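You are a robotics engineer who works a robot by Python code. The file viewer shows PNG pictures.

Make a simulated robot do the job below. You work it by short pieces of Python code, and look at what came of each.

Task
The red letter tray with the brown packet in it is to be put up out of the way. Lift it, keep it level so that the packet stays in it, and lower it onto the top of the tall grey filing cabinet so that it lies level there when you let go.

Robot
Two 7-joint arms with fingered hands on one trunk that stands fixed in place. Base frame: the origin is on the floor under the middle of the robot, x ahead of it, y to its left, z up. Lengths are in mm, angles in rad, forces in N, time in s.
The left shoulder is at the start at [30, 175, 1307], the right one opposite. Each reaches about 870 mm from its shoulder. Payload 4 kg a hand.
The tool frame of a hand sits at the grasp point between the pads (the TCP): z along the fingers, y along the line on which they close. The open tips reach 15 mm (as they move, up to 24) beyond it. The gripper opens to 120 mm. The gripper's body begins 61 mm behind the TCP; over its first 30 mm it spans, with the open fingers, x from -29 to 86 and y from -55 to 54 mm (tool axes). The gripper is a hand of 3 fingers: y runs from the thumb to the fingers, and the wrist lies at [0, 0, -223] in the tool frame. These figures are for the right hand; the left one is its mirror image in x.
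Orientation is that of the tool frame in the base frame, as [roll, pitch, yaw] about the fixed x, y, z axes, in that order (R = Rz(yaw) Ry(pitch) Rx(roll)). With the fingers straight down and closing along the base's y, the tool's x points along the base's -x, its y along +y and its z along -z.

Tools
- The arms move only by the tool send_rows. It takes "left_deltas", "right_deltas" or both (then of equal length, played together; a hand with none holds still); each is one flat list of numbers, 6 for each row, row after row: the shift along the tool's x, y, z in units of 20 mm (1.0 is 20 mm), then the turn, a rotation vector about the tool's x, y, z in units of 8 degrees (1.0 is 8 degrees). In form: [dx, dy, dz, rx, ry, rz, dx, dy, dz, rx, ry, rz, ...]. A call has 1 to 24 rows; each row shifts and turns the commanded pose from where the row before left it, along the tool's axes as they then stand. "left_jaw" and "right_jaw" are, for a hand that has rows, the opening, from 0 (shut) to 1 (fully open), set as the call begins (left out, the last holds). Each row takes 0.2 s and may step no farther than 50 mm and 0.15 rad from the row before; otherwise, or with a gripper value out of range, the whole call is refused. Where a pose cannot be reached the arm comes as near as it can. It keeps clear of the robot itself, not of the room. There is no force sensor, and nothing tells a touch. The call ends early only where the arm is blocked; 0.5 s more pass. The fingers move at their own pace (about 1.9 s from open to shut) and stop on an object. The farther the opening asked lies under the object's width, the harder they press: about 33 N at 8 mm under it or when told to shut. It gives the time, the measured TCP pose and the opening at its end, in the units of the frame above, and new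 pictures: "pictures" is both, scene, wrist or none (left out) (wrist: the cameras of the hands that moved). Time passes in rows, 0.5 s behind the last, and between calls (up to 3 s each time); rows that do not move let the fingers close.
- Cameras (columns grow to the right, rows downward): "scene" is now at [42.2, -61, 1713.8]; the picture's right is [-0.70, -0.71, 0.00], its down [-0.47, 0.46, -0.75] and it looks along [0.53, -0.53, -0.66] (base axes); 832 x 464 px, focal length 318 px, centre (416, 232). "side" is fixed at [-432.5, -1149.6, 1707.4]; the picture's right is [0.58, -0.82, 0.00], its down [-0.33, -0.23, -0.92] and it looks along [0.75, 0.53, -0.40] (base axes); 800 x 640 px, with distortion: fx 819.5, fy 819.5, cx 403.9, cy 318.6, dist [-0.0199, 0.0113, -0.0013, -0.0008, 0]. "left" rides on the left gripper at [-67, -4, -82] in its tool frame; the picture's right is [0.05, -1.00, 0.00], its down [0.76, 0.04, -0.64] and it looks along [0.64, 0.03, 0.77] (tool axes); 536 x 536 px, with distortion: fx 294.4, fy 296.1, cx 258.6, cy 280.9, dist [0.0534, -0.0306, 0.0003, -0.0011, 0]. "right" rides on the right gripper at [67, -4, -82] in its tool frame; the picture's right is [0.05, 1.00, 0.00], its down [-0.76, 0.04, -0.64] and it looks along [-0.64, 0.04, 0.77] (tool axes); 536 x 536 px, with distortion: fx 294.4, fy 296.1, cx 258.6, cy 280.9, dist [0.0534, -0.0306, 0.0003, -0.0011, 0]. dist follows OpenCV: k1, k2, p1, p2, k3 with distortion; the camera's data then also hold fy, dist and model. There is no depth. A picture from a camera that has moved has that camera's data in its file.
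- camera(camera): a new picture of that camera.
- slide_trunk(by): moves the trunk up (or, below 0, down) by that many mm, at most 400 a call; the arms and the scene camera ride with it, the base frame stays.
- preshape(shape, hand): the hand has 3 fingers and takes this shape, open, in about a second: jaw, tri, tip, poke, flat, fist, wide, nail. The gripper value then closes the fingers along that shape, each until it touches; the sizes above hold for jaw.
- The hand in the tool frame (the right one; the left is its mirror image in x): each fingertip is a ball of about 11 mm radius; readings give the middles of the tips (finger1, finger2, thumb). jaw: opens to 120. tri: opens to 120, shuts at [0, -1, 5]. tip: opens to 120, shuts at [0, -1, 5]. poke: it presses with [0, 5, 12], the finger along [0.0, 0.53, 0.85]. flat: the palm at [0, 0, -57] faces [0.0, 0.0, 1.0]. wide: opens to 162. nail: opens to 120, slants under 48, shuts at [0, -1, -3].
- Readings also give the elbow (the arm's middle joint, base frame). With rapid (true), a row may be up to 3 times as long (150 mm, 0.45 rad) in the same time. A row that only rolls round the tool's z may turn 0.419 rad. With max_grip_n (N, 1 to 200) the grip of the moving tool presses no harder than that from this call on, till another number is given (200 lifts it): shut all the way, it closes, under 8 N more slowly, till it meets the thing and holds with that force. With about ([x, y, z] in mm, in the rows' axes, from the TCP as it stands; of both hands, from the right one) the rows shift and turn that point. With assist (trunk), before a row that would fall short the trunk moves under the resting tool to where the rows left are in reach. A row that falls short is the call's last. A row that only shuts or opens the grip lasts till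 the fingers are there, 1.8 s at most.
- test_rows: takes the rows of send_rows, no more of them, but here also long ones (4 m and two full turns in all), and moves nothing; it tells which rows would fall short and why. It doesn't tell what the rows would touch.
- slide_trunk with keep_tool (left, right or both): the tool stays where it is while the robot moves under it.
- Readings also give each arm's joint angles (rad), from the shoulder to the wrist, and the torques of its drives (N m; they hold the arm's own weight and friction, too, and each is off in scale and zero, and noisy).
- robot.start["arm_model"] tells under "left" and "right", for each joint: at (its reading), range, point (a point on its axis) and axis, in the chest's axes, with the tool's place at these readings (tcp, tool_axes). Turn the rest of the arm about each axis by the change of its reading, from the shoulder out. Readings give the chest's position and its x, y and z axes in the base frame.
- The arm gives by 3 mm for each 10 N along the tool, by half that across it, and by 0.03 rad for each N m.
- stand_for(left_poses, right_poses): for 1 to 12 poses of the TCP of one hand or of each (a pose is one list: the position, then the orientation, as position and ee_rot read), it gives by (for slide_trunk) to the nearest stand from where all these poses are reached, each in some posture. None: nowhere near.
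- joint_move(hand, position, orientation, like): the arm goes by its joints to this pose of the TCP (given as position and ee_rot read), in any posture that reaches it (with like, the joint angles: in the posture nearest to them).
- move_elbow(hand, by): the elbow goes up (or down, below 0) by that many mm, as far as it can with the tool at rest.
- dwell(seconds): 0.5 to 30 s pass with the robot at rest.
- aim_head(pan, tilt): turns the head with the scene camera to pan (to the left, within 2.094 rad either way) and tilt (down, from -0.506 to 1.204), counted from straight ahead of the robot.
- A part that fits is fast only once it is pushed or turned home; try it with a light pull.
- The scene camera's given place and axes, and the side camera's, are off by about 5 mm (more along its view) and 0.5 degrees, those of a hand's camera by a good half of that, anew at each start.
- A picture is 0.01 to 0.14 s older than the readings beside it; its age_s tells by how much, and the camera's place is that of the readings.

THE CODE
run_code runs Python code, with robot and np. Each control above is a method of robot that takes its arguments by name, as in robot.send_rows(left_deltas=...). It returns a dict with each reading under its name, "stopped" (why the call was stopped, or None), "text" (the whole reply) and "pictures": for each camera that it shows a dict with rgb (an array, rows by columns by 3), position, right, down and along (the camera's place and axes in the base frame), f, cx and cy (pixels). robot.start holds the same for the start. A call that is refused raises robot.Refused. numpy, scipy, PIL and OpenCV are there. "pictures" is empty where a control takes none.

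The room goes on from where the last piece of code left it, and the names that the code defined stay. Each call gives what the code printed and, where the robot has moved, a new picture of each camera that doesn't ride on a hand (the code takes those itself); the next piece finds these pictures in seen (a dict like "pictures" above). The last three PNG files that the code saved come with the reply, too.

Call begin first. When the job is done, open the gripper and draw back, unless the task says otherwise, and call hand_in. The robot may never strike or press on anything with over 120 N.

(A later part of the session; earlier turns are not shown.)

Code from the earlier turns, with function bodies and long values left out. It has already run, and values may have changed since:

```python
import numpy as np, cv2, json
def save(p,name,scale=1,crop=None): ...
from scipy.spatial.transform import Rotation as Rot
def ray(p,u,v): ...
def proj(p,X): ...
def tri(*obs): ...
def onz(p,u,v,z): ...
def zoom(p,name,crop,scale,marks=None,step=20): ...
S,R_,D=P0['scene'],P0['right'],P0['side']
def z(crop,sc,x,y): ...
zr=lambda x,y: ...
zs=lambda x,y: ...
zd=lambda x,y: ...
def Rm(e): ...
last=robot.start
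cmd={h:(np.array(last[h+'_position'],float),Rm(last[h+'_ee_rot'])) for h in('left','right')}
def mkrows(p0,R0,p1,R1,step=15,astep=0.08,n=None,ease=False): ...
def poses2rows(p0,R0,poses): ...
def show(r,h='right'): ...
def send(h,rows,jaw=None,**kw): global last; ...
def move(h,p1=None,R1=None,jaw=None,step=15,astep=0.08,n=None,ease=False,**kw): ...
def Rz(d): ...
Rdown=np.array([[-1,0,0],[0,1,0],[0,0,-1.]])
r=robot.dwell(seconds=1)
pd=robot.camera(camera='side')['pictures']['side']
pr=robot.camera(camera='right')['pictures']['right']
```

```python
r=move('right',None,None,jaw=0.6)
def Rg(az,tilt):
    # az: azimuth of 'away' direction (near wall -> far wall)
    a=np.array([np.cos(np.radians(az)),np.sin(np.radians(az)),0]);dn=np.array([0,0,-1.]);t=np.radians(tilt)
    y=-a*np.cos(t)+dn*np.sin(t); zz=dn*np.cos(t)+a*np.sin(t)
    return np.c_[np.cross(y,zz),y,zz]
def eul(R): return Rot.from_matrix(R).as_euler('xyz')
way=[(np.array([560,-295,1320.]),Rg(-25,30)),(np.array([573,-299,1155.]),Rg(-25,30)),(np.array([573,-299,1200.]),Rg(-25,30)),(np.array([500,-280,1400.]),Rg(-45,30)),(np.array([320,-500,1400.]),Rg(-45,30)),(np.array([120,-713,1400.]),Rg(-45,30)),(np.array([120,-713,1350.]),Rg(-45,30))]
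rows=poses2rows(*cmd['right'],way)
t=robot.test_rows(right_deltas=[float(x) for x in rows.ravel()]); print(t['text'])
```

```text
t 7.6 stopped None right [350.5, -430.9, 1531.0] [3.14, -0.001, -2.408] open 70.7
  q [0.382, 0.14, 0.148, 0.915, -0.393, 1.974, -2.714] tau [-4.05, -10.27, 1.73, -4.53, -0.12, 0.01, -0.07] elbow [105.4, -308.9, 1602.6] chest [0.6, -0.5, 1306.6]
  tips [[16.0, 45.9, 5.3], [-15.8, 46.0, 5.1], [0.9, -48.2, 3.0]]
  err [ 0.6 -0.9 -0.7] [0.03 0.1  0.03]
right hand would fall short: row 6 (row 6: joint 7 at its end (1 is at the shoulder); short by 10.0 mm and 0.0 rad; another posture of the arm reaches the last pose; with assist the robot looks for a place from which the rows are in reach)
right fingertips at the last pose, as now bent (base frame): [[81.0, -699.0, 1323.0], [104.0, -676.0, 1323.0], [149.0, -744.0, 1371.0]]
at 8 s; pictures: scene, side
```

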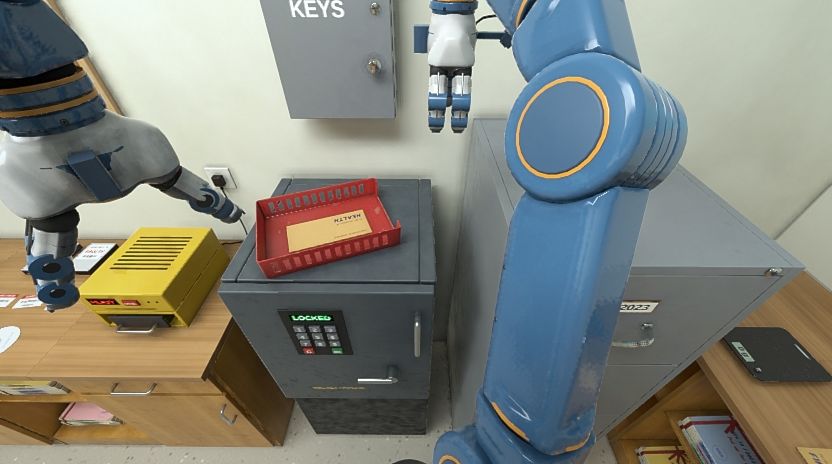

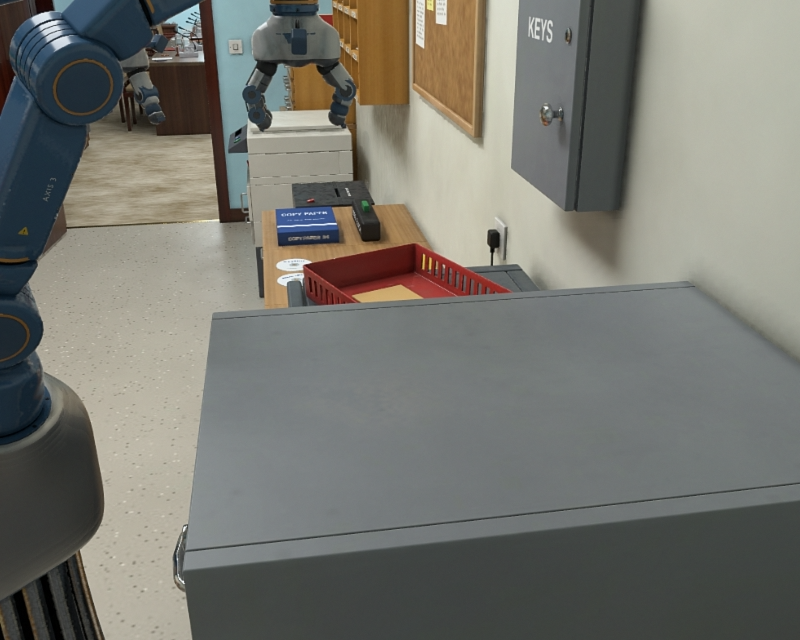

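```python
AM=robot.start['arm_model']
def fk(h,q,chest=(0.6,-0.5,1306.6)):
    m=AM[h];T=np.eye(4);pts=[]
    for i in range(7):
        a=np.array(m['axis'][i]);a/=np.linalg.norm(a);p=np.array(m['point'][i])
        pts.append(T[:3,:3]@p+T[:3,3]+chest)
        Ri=Rot.from_rotvec(a*(q[i]-m['at'][i])).as_matrix();Ti=np.eye(4);Ti[:3,:3]=Ri;Ti[:3,3]=p-Ri@p;T=T@Ti
    return T[:3,:3]@np.array(m['tcp'])+T[:3,3]+chest,T[:3,:3]@np.array(m['tool_axes']).T,np.array(pts)
from scipy.optimize import least_squares
def ik(h,p,R,q0,chest=(0.6,-0.5,1306.6),w=3):
    rg=np.array(AM[h]['range']);q0=np.array(q0)
    def f(q):
        a,B,_=fk(h,q,chest);return np.r_[a-p,300*Rot.from_matrix(B@R.T).as_rotvec(),w*(q-q0)]
    s_=least_squares(f,np.clip(q0,rg[:,0]+.01,rg[:,1]-.01),bounds=(rg[:,0],rg[:,1]));return s_.x,np.linalg.norm(s_.fun[:6])
for azp,pp in [(-45,(120,-713)),(-60,(150,-700)),(-70,(170,-690)),(-80,(190,-685))]:
    way=[(np.array([560,-295,1320.]),Rg(-25,30)),(np.array([573,-299,1155.]),Rg(-25,30)),(np.array([573,-299,1200.]),Rg(-25,30)),(np.array([500,-280,1400.]),Rg(-40,30)),(np.array([320,-500,1400.]),Rg((azp-45)/2,30)),(np.array([*pp,1400.]),Rg(azp,30)),(np.array([*pp,1350.]),Rg(azp,30))]
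    q=last['right_joint angles']
    print(azp)
    for p,R in way:
        q,e=ik('right',p,R,q);print('  ',q.round(2),round(e,1),fk('right',q)[2][3].round())
    rows=poses2rows(*cmd['right'],way)
    t=robot.test_rows(right_deltas=[float(x) for x in rows.ravel()]); print(t['text'])
```

```text
-45
   [ 0.19  0.31  0.24  1.68 -0.87  0.83 -2.27] 0.1 [ 163. -296. 1589.]
   [ 0.17  0.56  0.05  1.82 -1.29  0.49 -1.83] 0.1 [ 235. -297. 1542.]
   [ 0.19  0.49  0.13  1.79 -1.15  0.58 -1.98] 0.0 [ 214. -300. 1557.]
   [ 0.05  0.15  0.25  1.68 -0.86  1.14 -2.01] 0.0 [ 115. -282. 1613.]
   [ 0.14 -0.3  -0.31  1.9  -0.65  0.92 -2.65] 0.1 [ -37. -289. 1614.]
   [-0.93 -1.1  -0.67  1.41 -1.56  1.75 -3.  ] 8.8 [-122. -462. 1389.]
   [-0.89 -1.19 -0.73  1.52 -1.57  1.67 -3.  ] 2.2 [-139. -459. 1361.]
right hand would fall short: row 6 (row 6: joint 7 at its end (1 is at the shoulder); short by 10.0 mm and 0.0 rad; another posture of the arm reaches the last pose; with assist the robot looks for a place from which the rows are in reach)
right fingertips at the last pose, as now bent (base frame): [[81.0, -699.0, 1323.0], [104.0, -676.0, 1323.0], [149.0, -744.0, 1371.0]]
-60
   [ 0.19  0.31  0.24  1.68 -0.87  0.83 -2.27] 0.1 [ 163. -296. 1589.]
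   [ 0.17  0.56  0.05  1.82 -1.29  0.49 -1.83] 0.1 [ 235. -297. 1542.]
   [ 0.19  0.49  0.13  1.79 -1.15  0.58 -1.98] 0.0 [ 214. -300. 1557.]
   [ 0.05  0.15  0.25  1.68 -0.86  1.14 -2.01] 0.0 [ 115. -282. 1613.]
   [ 0.21 -0.28 -0.23  1.9  -0.71  0.95 -2.48] 0.0 [ -29. -285. 1618.]
   [-0.32 -0.43 -1.14  1.49 -0.7   1.02 -2.98] 0.1 [ -79. -348. 1572.]
   [-0.34 -0.44 -1.23  1.62 -0.74  0.88 -2.94] 0.0 [ -83. -352. 1568.]
every row is in reach
right fingertips at the last pose, as now bent (base frame): [[116.0, -676.0, 1323.0], [144.0, -660.0, 1323.0], [170.0, -738.0, 1371.0]]
-70
   [ 0.19  0.31  0.24  1.68 -0.87  0.83 -2.27] 0.1 [ 163. -296. 1589.]
   [ 0.17  0.56  0.05  1.82 -1.29  0.49 -1.83] 0.1 [ 235. -297. 1542.]
   [ 0.19  0.49  0.13  1.79 -1.15  0.58 -1.98] 0.0 [ 214. -300. 1557.]
   [ 0.05  0.15  0.25  1.68 -0.86  1.14 -2.01] 0.0 [ 115. -282. 1613.]
   [ 0.24 -0.26 -0.18  1.89 -0.74  0.97 -2.36] 0.0 [ -22. -283. 1619.]
   [ 0.35 -0.14 -0.75  1.54 -0.32  0.87 -3.  ] 0.1 [   3. -305. 1614.]
   [ 0.32 -0.11 -0.84  1.67 -0.3   0.71 -3.  ] 0.0 [  10. -310. 1613.]
every row is in reach
right fingertips at the last pose, as now bent (base frame): [[141.0, -661.0, 1323.0], [171.0, -650.0, 1323.0], [183.0, -731.0, 1371.0]]
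-80
   [ 0.19  0.31  0.24  1.68 -0.87  0.83 -2.27] 0.1 [ 163. -296. 1589.]
   [ 0.17  0.56  0.05  1.82 -1.29  0.49 -1.83] 0.1 [ 235. -297. 1542.]
   [ 0.19  0.49  0.13  1.79 -1.15  0.58 -1.98] 0.0 [ 214. -300. 1557.]
   [ 0.05  0.15  0.25  1.68 -0.86  1.14 -2.01] 0.0 [ 115. -282. 1613.]
   [ 0.27 -0.24 -0.14  1.88 -0.77  1.01 -2.25] 0.0 [ -16. -282. 1621.]
   [ 0.49 -0.09 -0.55  1.53 -0.45  0.9  -2.69] 0.1 [  21. -306. 1615.]
   [ 0.51 -0.06 -0.58  1.66 -0.46  0.74 -2.66] 0.0 [  28. -310. 1613.]
every row is in reach
right fingertips at the last pose, as now bent (base frame): [[166.0, -652.0, 1323.0], [198.0, -646.0, 1323.0], [196.0, -728.0, 1371.0]]
at 8 s; pictures: scene, side
```

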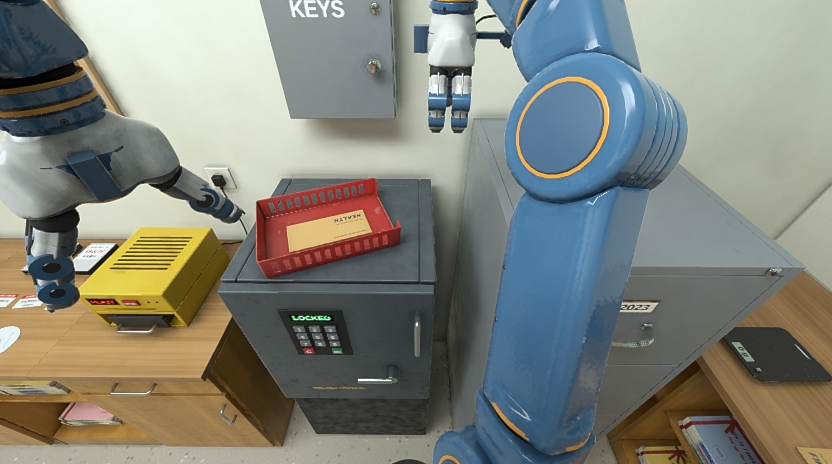

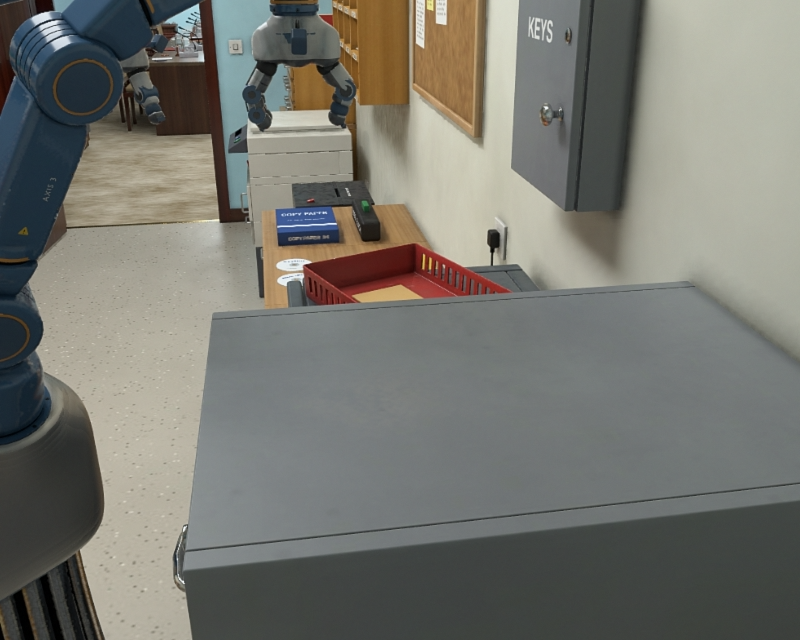

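```python
r=move('left',(360,170,1497),None,step=25)
views=[]
r=move('right',(470,-360,1430),Rg(-35,15),step=20,pictures='wrist'); views.append(robot.camera(camera='right')['pictures']['right'])
r=move('right',(560,-295,1300),Rg(-25,30),jaw=0.8,step=20); robot.dwell(seconds=0.5); views.append(robot.camera(camera='right')['pictures']['right'])
zoom(views[0],'r0.png',(0,0,536,536),2,step=50); zoom(views[1],'r1.png',(0,0,536,536),2,step=50)
```

```text
t 10.0 stopped None left [359.5, 170.9, 1497.9] [-3.141, -0.001, -3.14] open 119.8
  q [-0.651, 0.061, -0.251, 1.445, -0.312, 1.768, 1.929] tau [-2.98, -3.77, 2.76, -5.72, -0.06, 0.02, 0.16] elbow [79.1, 261.6, 1627.7] chest [0.0, -0.9, 1306.3]
  tips [[-15.2, 70.6, 4.9], [15.1, 70.7, 5.1], [-0.4, -72.7, 3.4]]
  err [-0.5  0.9  0.9] [-0.    0.11  0.  ]
t 12.4 stopped None right [468.7, -360.4, 1430.7] [-2.879, 0.002, -2.179] open 71.4
  q [0.262, 0.155, 0.229, 1.388, -0.525, 1.367, -2.564] tau [-4.52, -11.46, 2.44, -5.41, -0.22, -0.3, -0.13] elbow [116.5, -297.3, 1605.4] chest [-1.4, 0.6, 1307.4]
  tips [[16.0, 45.9, 5.3], [-15.8, 46.0, 5.1], [0.9, -48.2, 3.0]]
  err [-1.3 -0.4  0.7] [ 0.07 -0.1   0.15]
t 14.8 stopped None right [558.1, -295.8, 1299.3] [-2.621, 0.002, -2.01] open 95.3
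  q [0.169, 0.319, 0.194, 1.719, -0.892, 0.775, -2.234] tau [-5.55, -13.27, 2.61, -5.42, -0.34, -0.38, -0.16] elbow [166.5, -293.5, 1588.4] chest [-1.1, 0.5, 1307.4]
  tips [[16.4, 58.0, 4.6], [-15.4, 58.7, 5.8], [0.2, -59.9, 2.9]]
  err [-1.9 -0.8 -0.7] [ 0.18  0.11 -0.16]
at 15 s; pictures: scene, side, r0.png, r1.png
```

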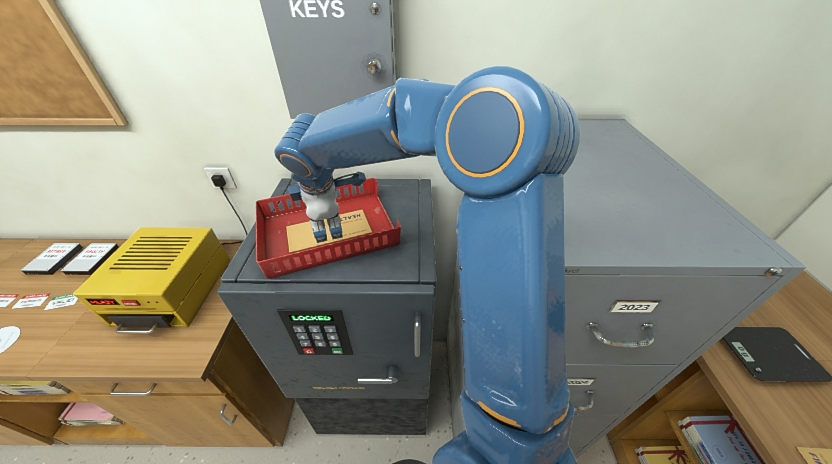

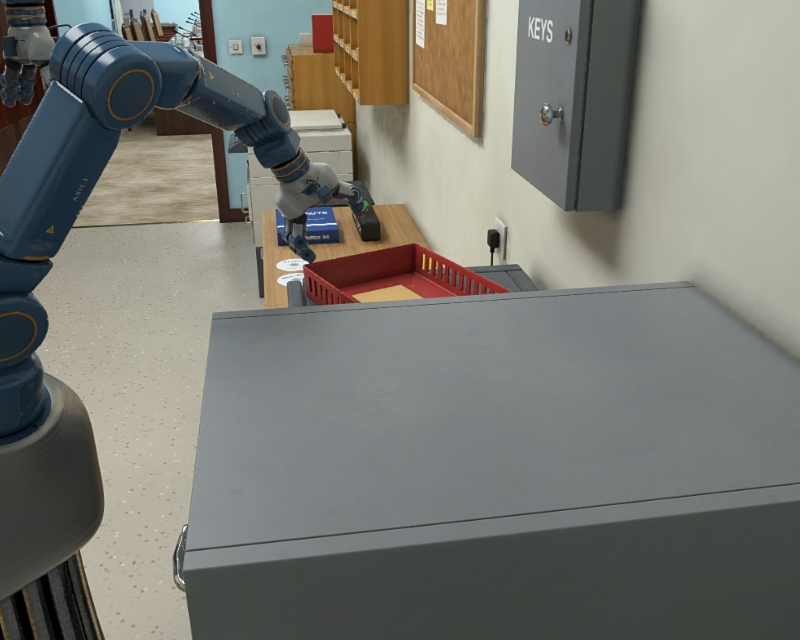

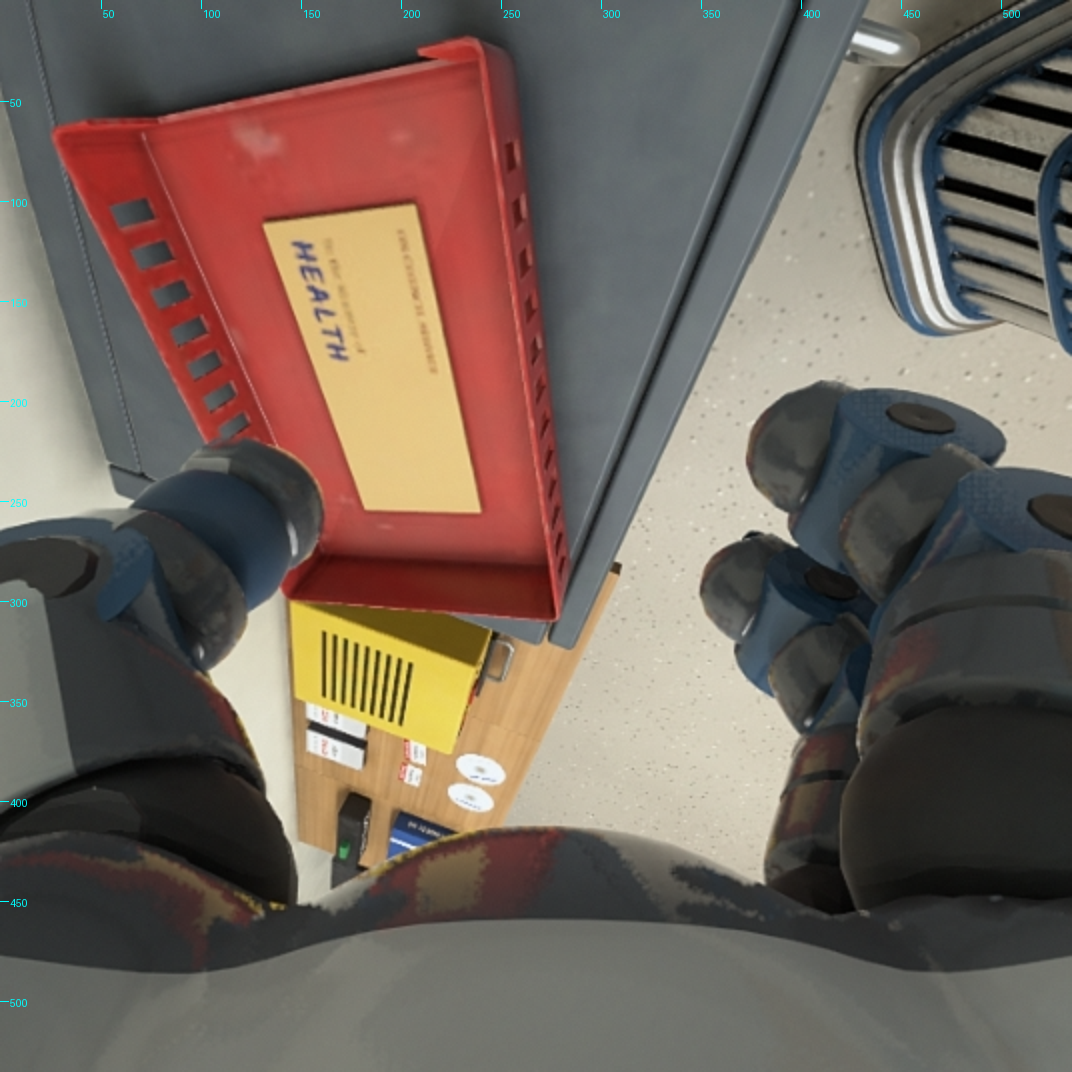

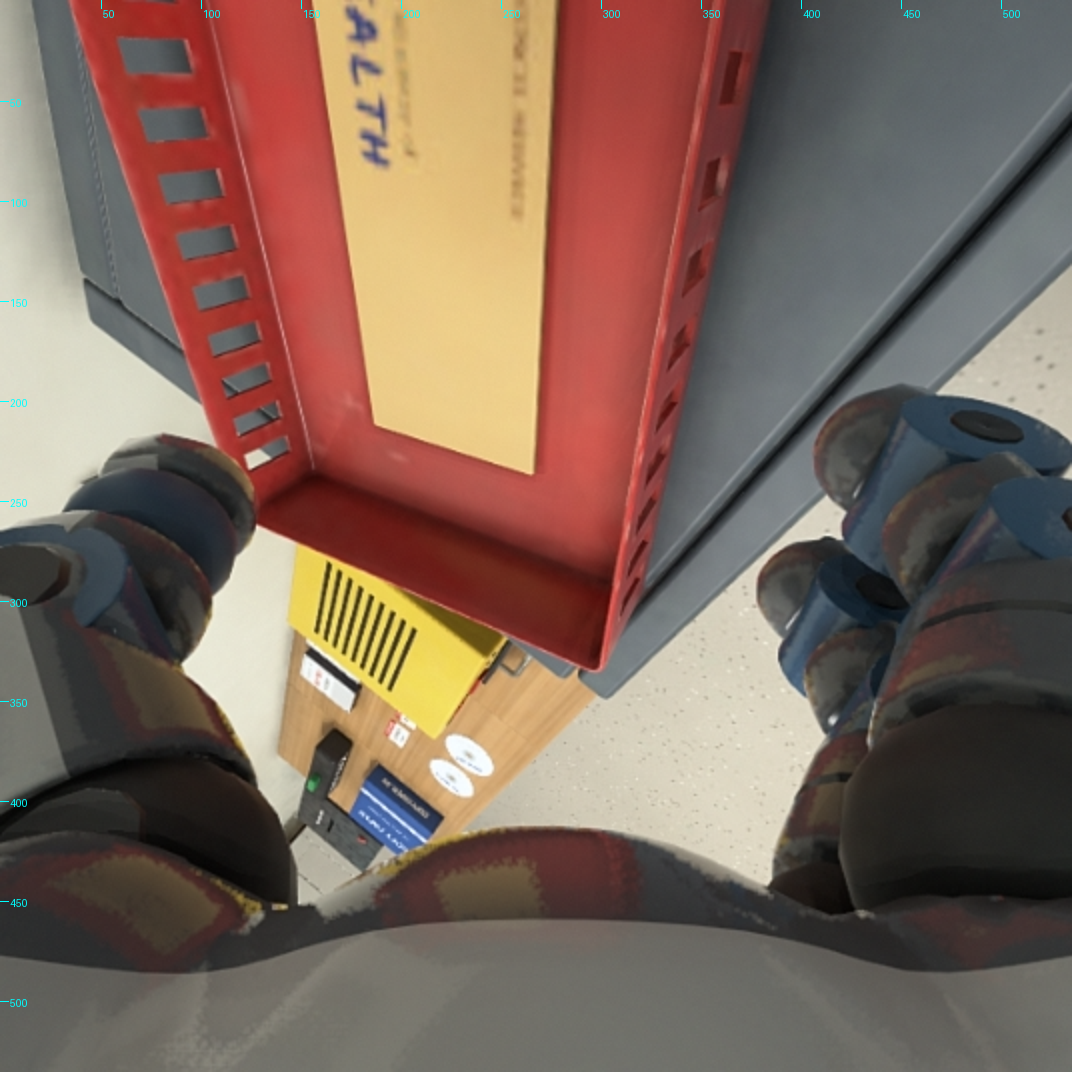

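```python
V0,V1=views
h2=lambda x,y:(x/2-.5,y/2-.5)
obs=[]
def add(cam,p,name,uv): obs.append((cam,p,name,np.array(uv,float)))
for n,(x,y) in dict(NL=(912,412),FL=(617,696),FR=(66,521),NR=(255,117),NRb=(270,62),p1=(324,237),p2=(236,395),p3=(580,523),p4=(693,395)).items(): add('right',R_,n,zr(x,y)[1:])
for n,(x,y) in dict(NL=(103,610),FL=(100,246),FR=(810,106),NR=(966,402),NRb=(960,504),NLb=(166,711),p1=(794,433),p2=(738,296),p3=(278,399),p4=(296,554)).items(): add('scene',S,n,zs(x,y)[1:])
for n,(x,y) in dict(NL=(95,182),FL=(540,94),p3=(484,259),p4=(287,301)).items(): add('side',D,n,zd(x,y)[1:])
for n,(x,y) in dict(NL=(559,620),FL=(284,596),FR=(52,129),NR=(480,38),NRb=(510,54),p1=(416,204),p2=(263,222),p3=(364,510),p4=(481,513)).items(): add('right',V0,n,h2(x,y))
for n,(x,y) in dict(NL=(602,671),p3=(375,424),p4=(533,473)).items(): add('right',V1,n,h2(x,y))
add('scene',S,'cabA',(473,119));add('side',D,'cabA',(692,282));add('scene',S,'cabB',(805.2,267.2));add('side',D,'cabB',(184,569))
def corr(p,c):
    M=np.c_[p['right'],p['down'],p['along']]; M2=M@Rot.from_rotvec(np.radians(c[3:])).as_matrix()
    q=dict(p);q['position']=p['position']+M@c[:3];q['right'],q['down'],q['along']=M2.T;return q
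def traypts(x):
    cx,cy,z0,az,L,W,H=x[:7];a=np.array([np.cos(np.radians(az)),np.sin(np.radians(az)),0]);l=np.array([-a[1],a[0],0]);c=np.array([cx,cy,z0]);u=np.array([0,0,H])
    d=dict(NLb=c-a*W/2+l*L/2,NRb=c-a*W/2-l*L/2,FLb=c+a*W/2+l*L/2,FRb=c+a*W/2-l*L/2)
    for k in list(d): d[k[:2]]=d[k]+u
    return d
def unpack(x):
    d=traypts(x)
    for i in range(4): d['p%d'%(i+1)]=np.r_[x[7+2*i:9+2*i],x[15]]
    d['cabA']=np.r_[x[16:18],x[20]];d['cabB']=np.r_[x[18:20],x[20]]
    return d,dict(right=x[21:27],scene=x[27:33],side=x[33:39])
def f(x):
    d,C=unpack(x);res=[]
    for cam,p,n,uv in obs: res+=list((proj(corr(p,C[cam]),d[n])[0]-uv)/0.7)
    res+=list(C['right']/[2,2,3,.3,.3,.3])+list(C['scene']/[4,4,6,.5,.5,.5])+list(C['side']/[4,4,6,.5,.5,.5])
    return np.array(res)
x0=np.r_[682,-356,1125,-25,340,246,60,581,-431,677,-473,778,-278,678,-235,1132,613,-875,-156,-767,1320,np.zeros(18)]
sol=least_squares(f,x0);X=sol.x;sd=np.sqrt(np.diag(np.linalg.inv(sol.jac.T@sol.jac)))
np.set_printoptions(suppress=True,linewidth=160)
print(X.round(2));print(sd.round(2));print(np.sqrt(np.mean(sol.fun**2)))
TP,CC=unpack(X)
for k,v in TP.items(): print(k,v.round(1))
print([(o[0],o[2],(sol.fun[2*i:2*i+2]*.7).round(1)) for i,o in enumerate(obs) if np.abs(sol.fun[2*i:2*i+2]).max()>1.5])
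```

```text
[ 684.05 -357.82 1127.88  -23.74  335.97  247.71   56.24  590.55 -434.65  689.27 -478.71  777.08 -279.98  678.39 -236.87 1128.37  610.5  -875.58 -156.52
 -763.37 1316.87   -2.8     5.21    3.98    0.19    0.02    0.41    0.01    6.12    6.8    -0.08    0.13   -0.02   -1.3     4.33   -3.38    0.04   -0.02
    0.03]
[2.09 1.09 2.99 0.21 2.01 1.64 1.56 1.87 1.09 2.5  1.32 2.88 1.44 2.16 1.4  2.8  3.21 2.63 2.98 3.75 2.61 1.27 1.41 1.87 0.13 0.14 0.19 3.15 2.78 3.17 0.18
 0.21 0.18 3.55 3.53 5.12 0.13 0.14 0.24]
1.1221431766592842
NLb [ 638.3 -154.2 1127.9]
NRb [ 503.  -461.7 1127.9]
FLb [ 865.1 -253.9 1127.9]
FRb [ 729.8 -561.5 1127.9]
NL [ 638.3 -154.2 1184.1]
NR [ 503.  -461.7 1184.1]
FL [ 865.1 -253.9 1184.1]
FR [ 729.8 -561.5 1184.1]
p1 [ 590.5 -434.6 1128.4]
p2 [ 689.3 -478.7 1128.4]
p3 [ 777.1 -280.  1128.4]
p4 [ 678.4 -236.9 1128.4]
cabA [ 610.5 -875.6 1316.9]
cabB [-156.5 -763.4 1316.9]
[('right', 'FL', array([-1.3,  0.6])), ('right', 'NR', array([1.3, 0.7])), ('scene', 'NRb', array([ 1.1, -0.6])), ('scene', 'NLb', array([-1.8, -0.1])), ('right', 'NL', array([-1.2, -1.2])), ('right', 'FR', array([0.5, 1.4])), ('right', 'NR', array([-0.6,  2. ])), ('right', 'NRb', array([ 1.4, -4.2])), ('scene', 'cabA', array([ 0.3, -1.4]))]
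at 15 s; pictures: none, as the robot has not moved
```

```python
AZ=-23.7
a_=np.array([np.cos(np.radians(AZ)),np.sin(np.radians(AZ)),0]);l_=np.array([-a_[1],a_[0],0])
G=(TP['NL']+TP['NR'])/2+8*l_-1.0*a_
print(G)
r=move('right',(G[0],G[1],1215),Rg(AZ,30),jaw=0.36,step=10); robot.dwell(seconds=0.5); V2=robot.camera(camera='right')['pictures']['right']
def overlay(p,name,pts,edges,crop=None,sc=2,step=50):
    crop=crop or (0,0,p['rgb'].shape[1],p['rgb'].shape[0])
    m=[]
    for a,b in edges:
        Xs=np.linspace(pts[a],pts[b],15); Xs=Xs[(Xs-p['position'])@p['along']>20]
        if len(Xs): m+=list(proj(p,Xs))
    zoom(p,name,crop,sc,m,step)
E=[('NL','NR'),('NL','FL'),('FL','FR'),('NLb','NRb')]
overlay(corr(V2,CC['right']),'r1.png',TP,E)
zoom(robot.camera(camera='scene')['pictures']['scene'],'s.png',(240,160,420,300),6)
```

```text
[ 572.97458133 -300.22072521 1184.11414218]
t 17.5 stopped None right [572.5, -301.0, 1214.7] [-2.624, 0.003, -1.982] open 44.2
  q [0.178, 0.456, 0.108, 1.778, -1.056, 0.585, -2.093] tau [-6.02, -13.72, 2.8, -5.28, -0.44, -0.32, -0.09] elbow [206.6, -298.1, 1564.3] chest [-0.9, 0.6, 1307.4]
  tips [[15.8, 31.5, 5.4], [-15.8, 32.1, 5.4], [0.4, -33.2, 3.5]]
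  err [-0.5 -0.8 -0.3] [0.3  0.25 0.14]
at 18 s; pictures: scene, side, r1.png, s.png
```

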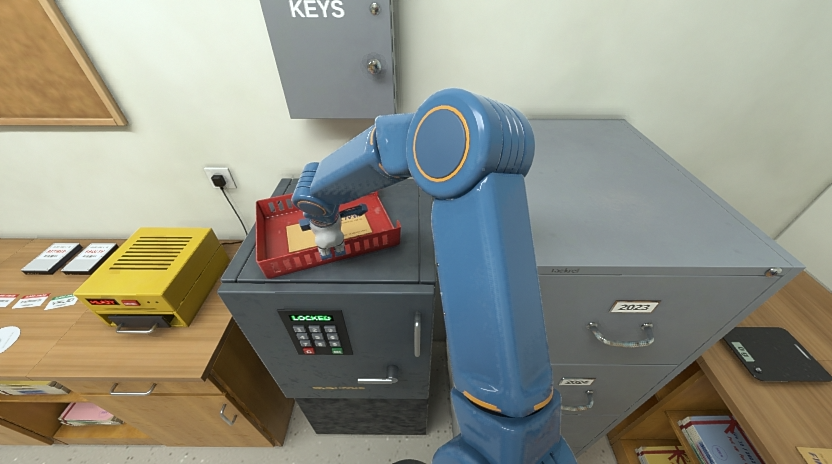

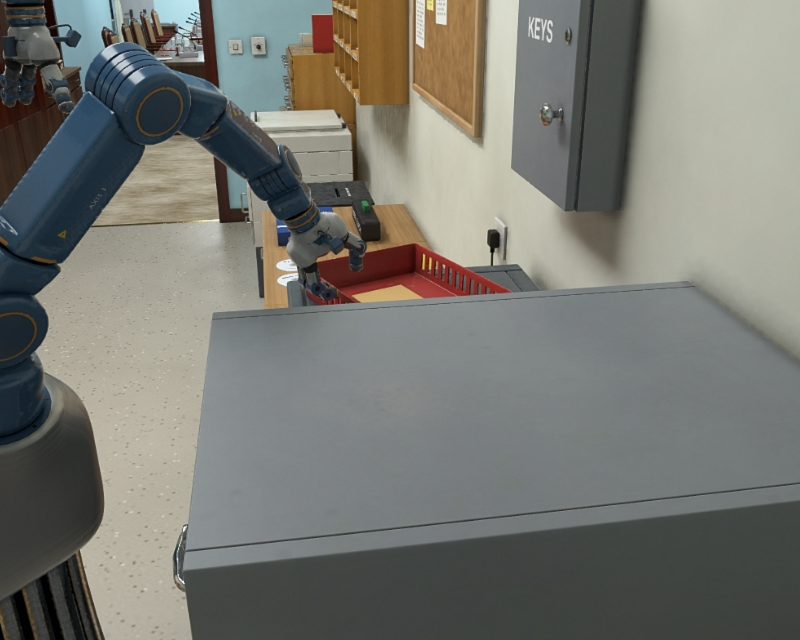

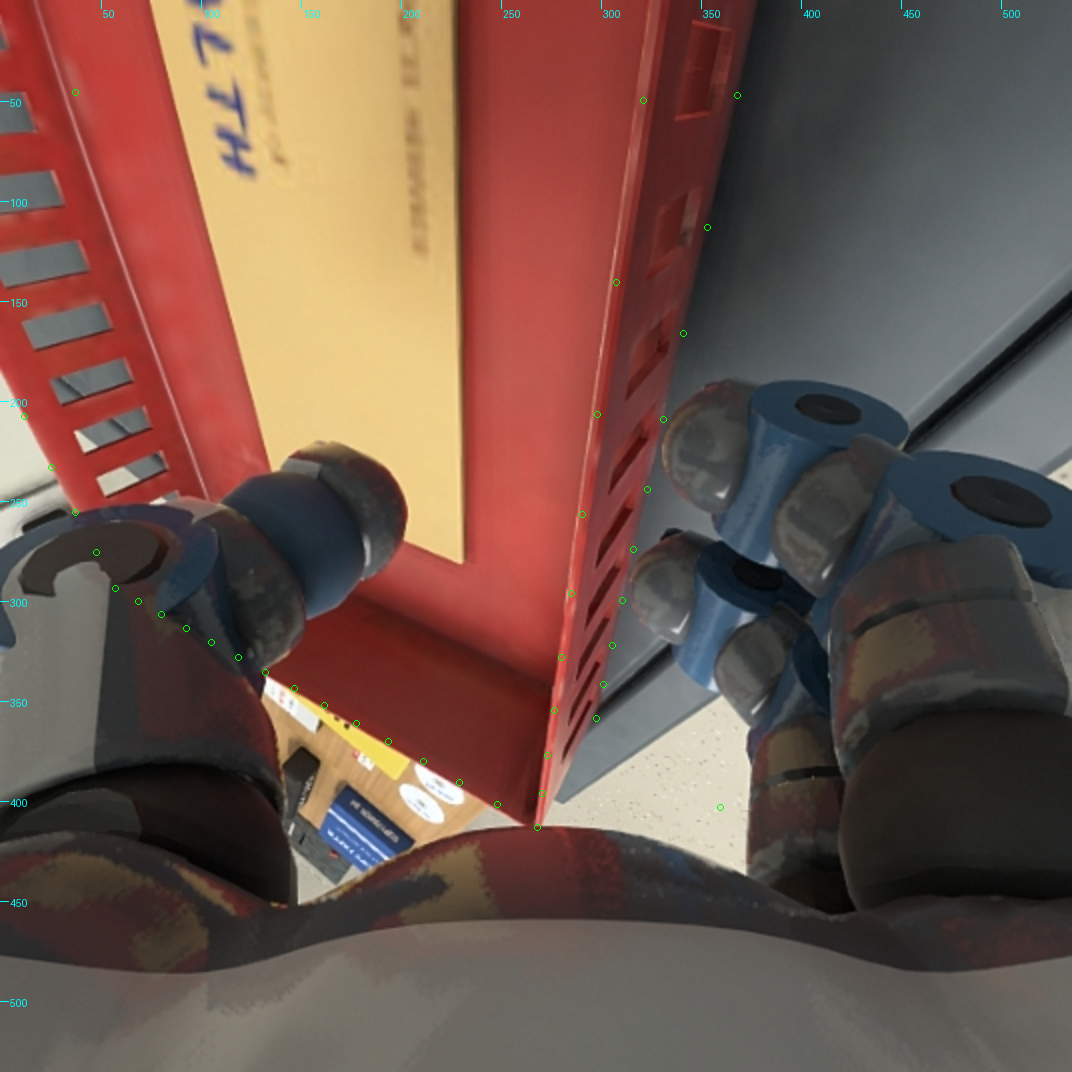

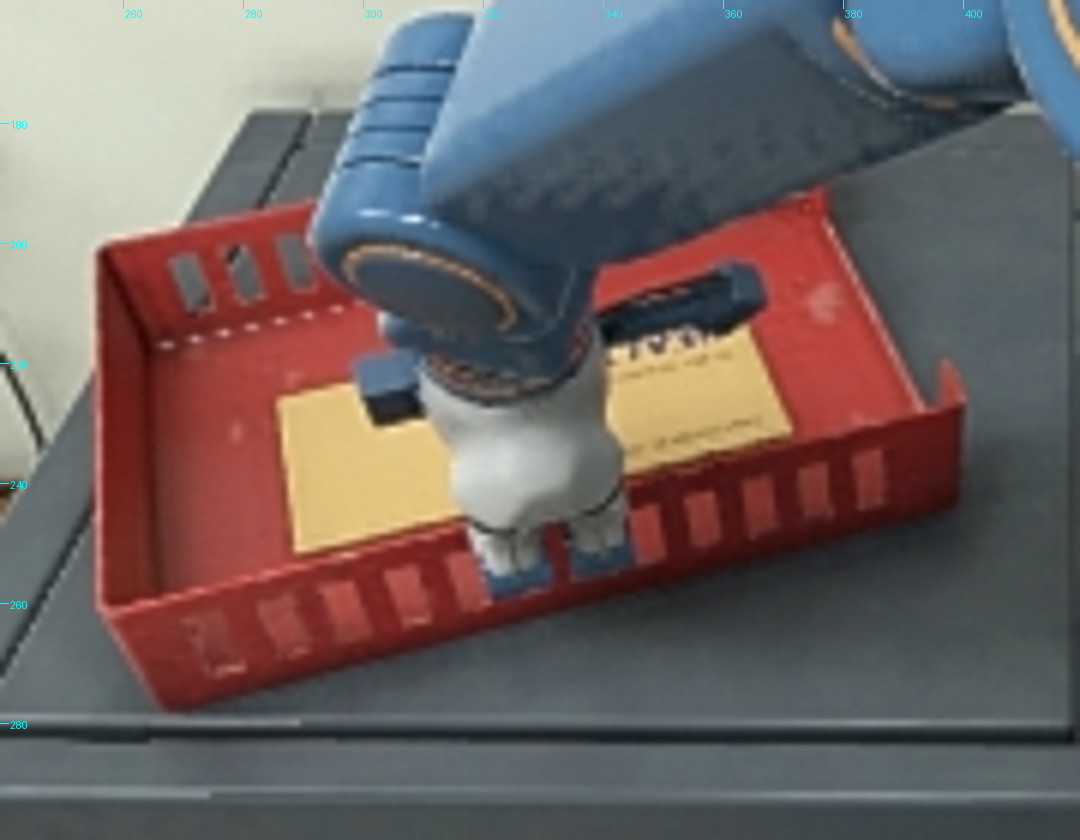

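```python
r=move('right',(G[0],G[1],1175),None,step=8); robot.dwell(seconds=0.5); V3=robot.camera(camera='right')['pictures']['right']
overlay(corr(V3,CC['right']),'r1.png',TP,E)
zoom(robot.camera(camera='scene')['pictures']['scene'],'s.png',(240,160,420,300),6)
```

```text
t 19.4 stopped None right [571.4, -300.0, 1176.7] [-2.624, 0.003, -1.982] open 44.3
  q [0.157, 0.518, 0.044, 1.812, -1.169, 0.501, -1.965] tau [-6.09, -14.64, 2.61, -4.56, -0.32, -0.1, -0.14] elbow [225.8, -296.8, 1550.0] chest [1.6, -0.3, 1306.6]
  tips [[15.8, 31.5, 5.4], [-15.8, 32.1, 5.4], [0.4, -33.2, 3.5]]
  err [-1.6  0.2  1.7] [0.3  0.25 0.14]
at 20 s; pictures: scene, side, r1.png, s.png
```

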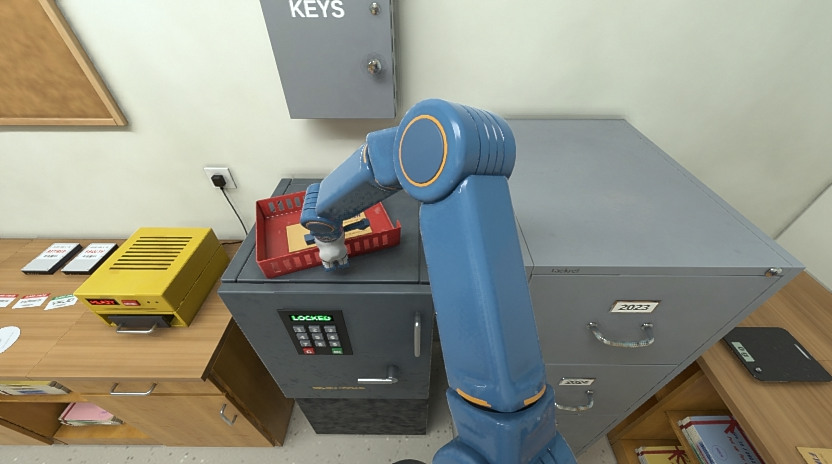

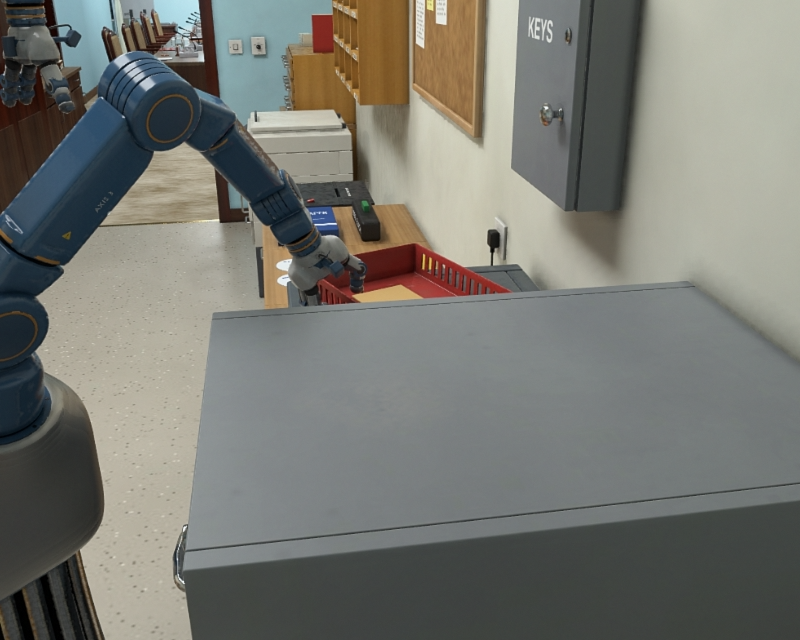

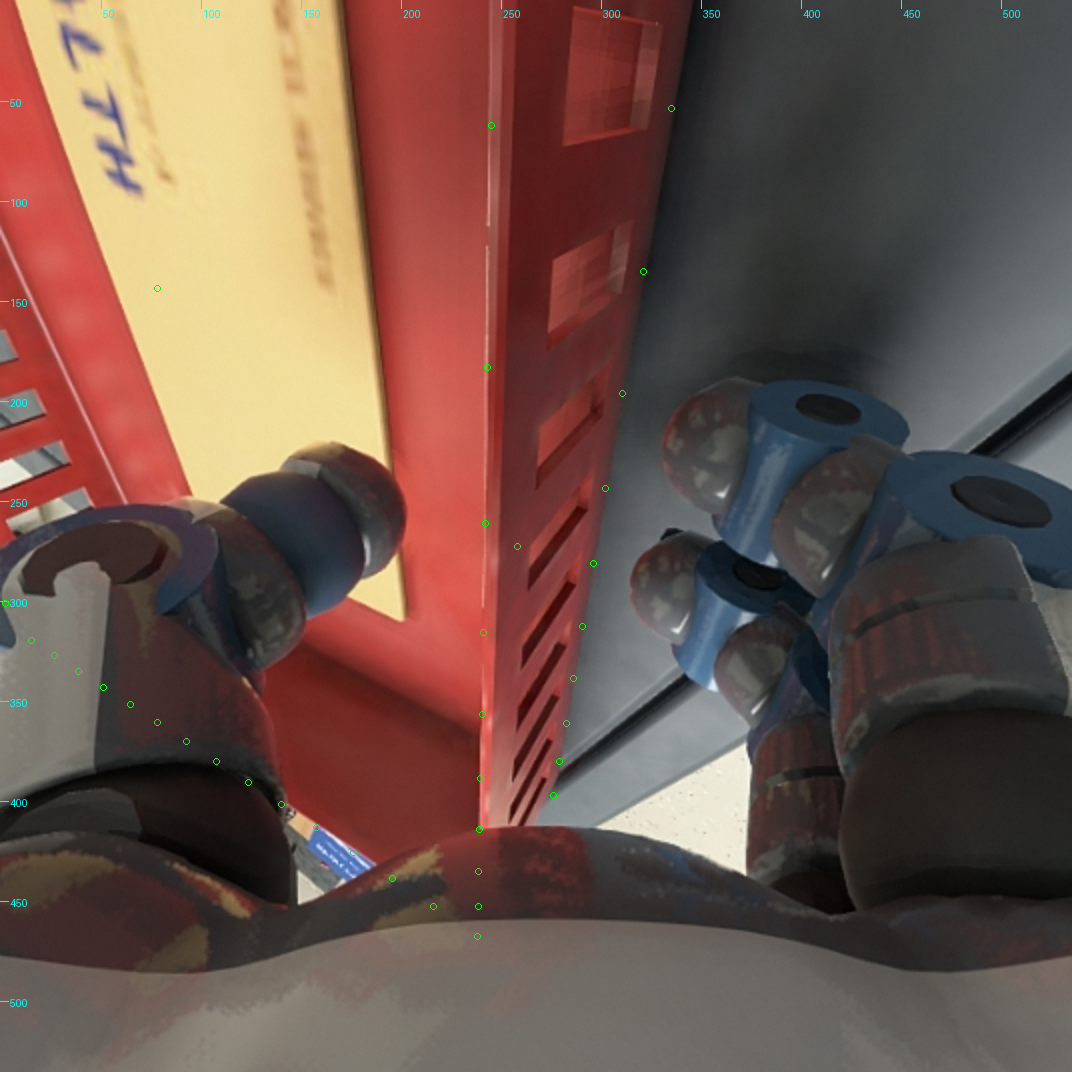

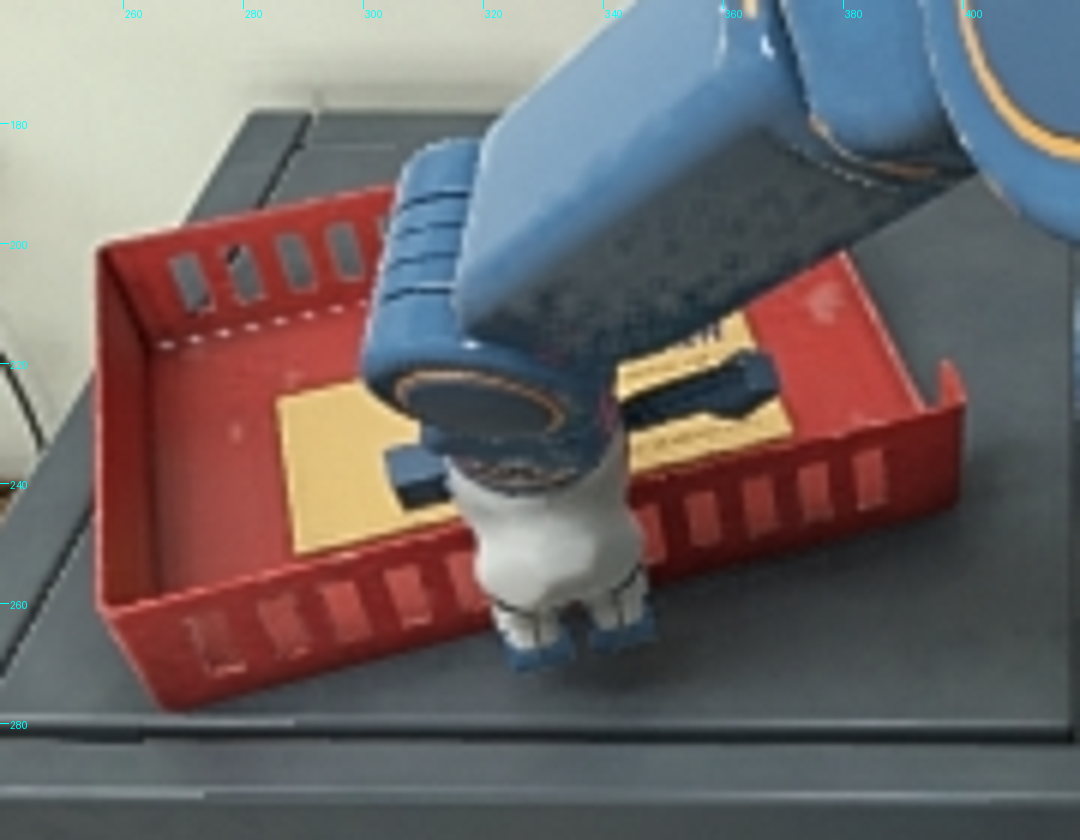

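```python
G2=G-1.0*a_
r=move('right',(G2[0],G2[1],1175),None,jaw=0.2,n=3)
r=move('right',(G2[0],G2[1],1158),None,step=5); robot.dwell(seconds=0.5); V4=robot.camera(camera='right')['pictures']['right']
overlay(corr(V4,CC['right']),'r1.png',TP,E)
zoom(robot.camera(camera='scene')['pictures']['scene'],'s.png',(240,160,420,300),6)
```

```text
t 21.6 stopped None right [570.2, -300.5, 1173.8] [-2.624, 0.003, -1.982] open 24.7
  q [0.155, 0.517, 0.04, 1.819, -1.176, 0.496, -1.957] tau [-6.61, -14.58, 2.21, -4.13, -0.46, -0.32, -0.03] elbow [223.6, -293.2, 1553.3] chest [1.6, -0.2, 1306.6]
  tips [[16.3, 21.8, 4.1], [-15.4, 21.8, 4.3], [-0.2, -23.8, 2.9]]
  err [-1.9 -0.7 -1.2] [0.3  0.25 0.14]
t 22.8 stopped None right [570.4, -298.9, 1157.5] [-2.622, 0.003, -1.982] open 24.3
  q [0.141, 0.548, 0.007, 1.827, -1.234, 0.461, -1.892] tau [-6.14, -14.01, 2.15, -4.82, -0.39, -0.22, -0.06] elbow [233.2, -292.6, 1548.3] chest [1.5, -0.1, 1306.6]
  tips [[15.3, 22.8, 5.3], [-16.1, 22.7, 4.2], [-0.2, -23.8, 2.9]]
  err [-1.7  0.9 -0.5] [0.25 0.14 0.14]
at 23 s; pictures: scene, side, r1.png, s.png
```

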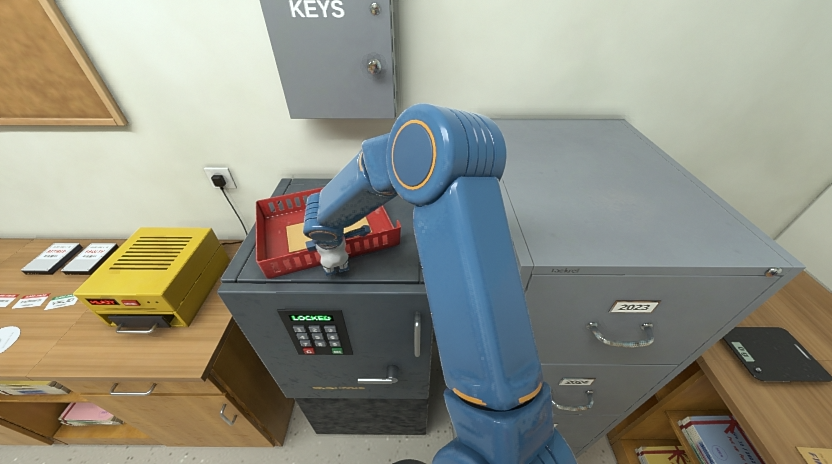

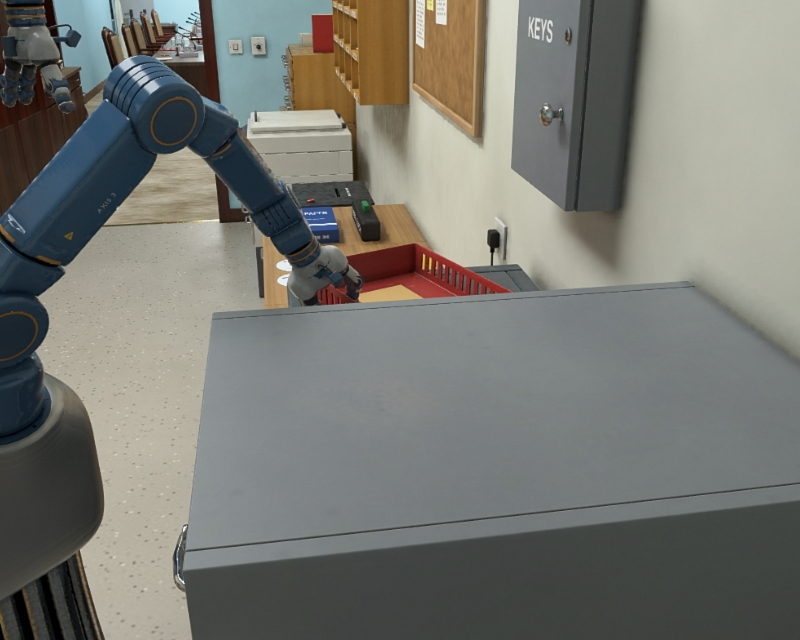

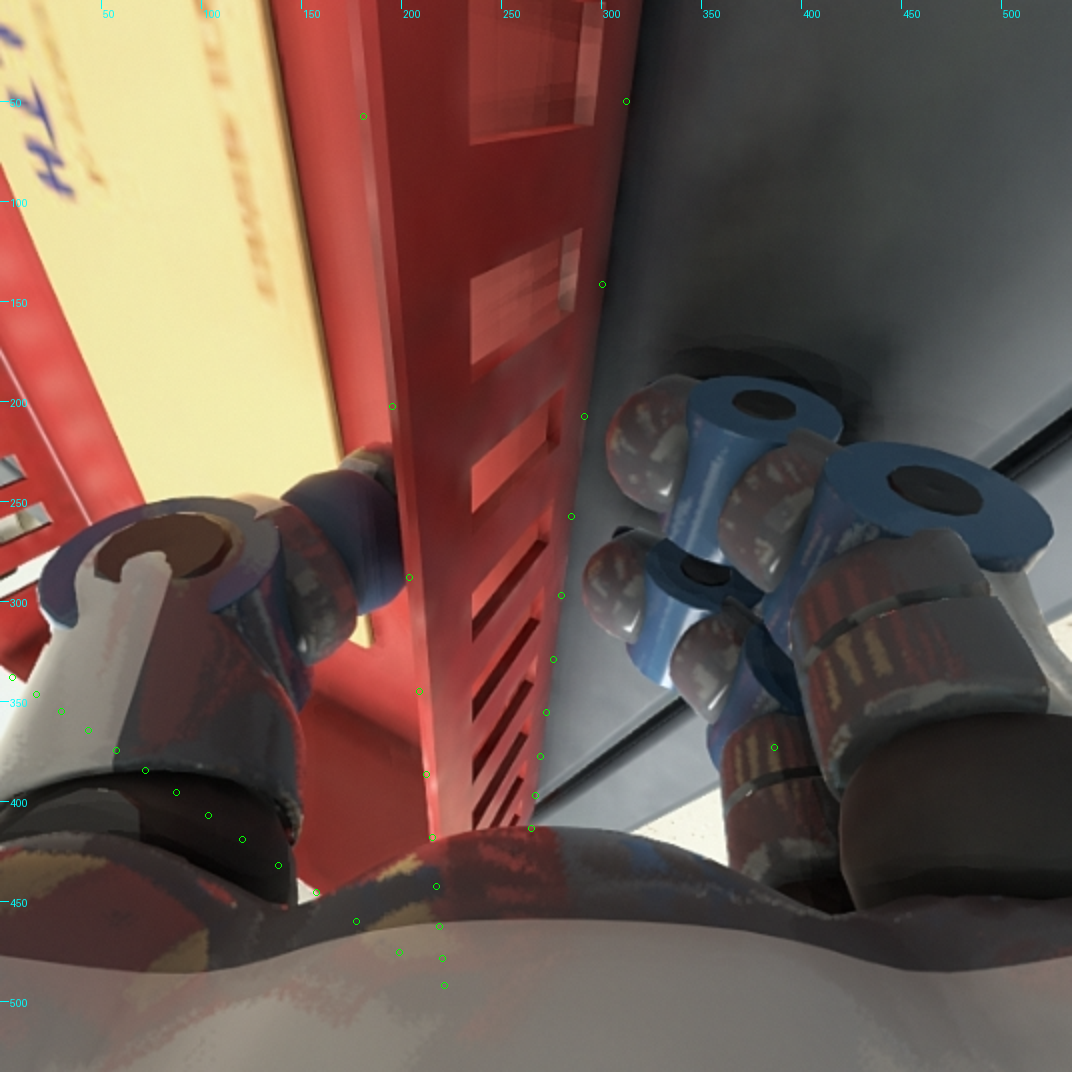

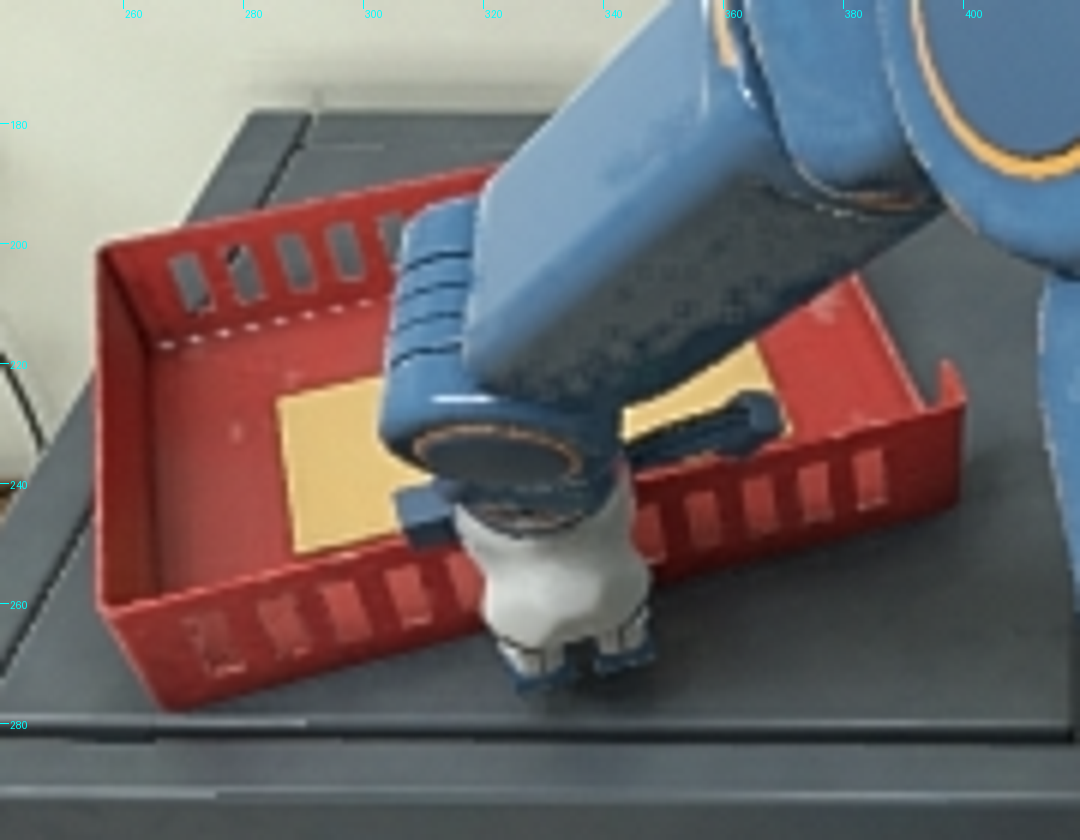

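```python
r=move('right',None,None,jaw=0.0,n=6); r=robot.dwell(seconds=1); show(r); V5=robot.camera(camera='right')['pictures']['right']
overlay(corr(V5,CC['right']),'r1.png',TP,E)
zoom(robot.camera(camera='scene')['pictures']['scene'],'s.png',(240,160,420,300),6)
overlay(corr(robot.camera(camera='side')['pictures']['side'],CC['side']),'sd.png',TP,E,(280,220,560,330),4,20)
```

```text
t 26.4 stopped None right [571.1, -300.6, 1157.3] [-2.636, 0.002, -1.983] open 4.7
  q [0.154, 0.548, 0.021, 1.82, -1.206, 0.471, -1.923] tau [-6.75, -16.97, 3.17, -5.89, -0.6, -0.38, -0.14] elbow [230.6, -295.8, 1546.2] chest [2.0, -0.4, 1306.6]
  tips [[15.1, 10.3, 6.4], [-16.8, 9.0, 6.1], [0.0, -13.8, 2.1]]
  err [-1.  -0.8 -0.7] [0.52 0.9  0.08]
t 27.4 stopped None right [570.4, -299.4, 1156.4] [-2.637, 0.001, -1.982] open 4.7
  q [0.155, 0.548, 0.024, 1.819, -1.201, 0.475, -1.929] tau [-7.06, -16.67, 2.97, -6.18, -0.7, -0.47, -0.12] elbow [230.6, -295.8, 1546.2] chest [1.9, -0.4, 1306.6]
  tips [[15.1, 10.3, 6.4], [-16.8, 9.0, 6.1], [0.0, -13.8, 2.1]]
  err [-1.7  0.4 -1.6] [0.49 0.97 0.14]
at 27 s; pictures: scene, side, r1.png, s.png, sd.png
```

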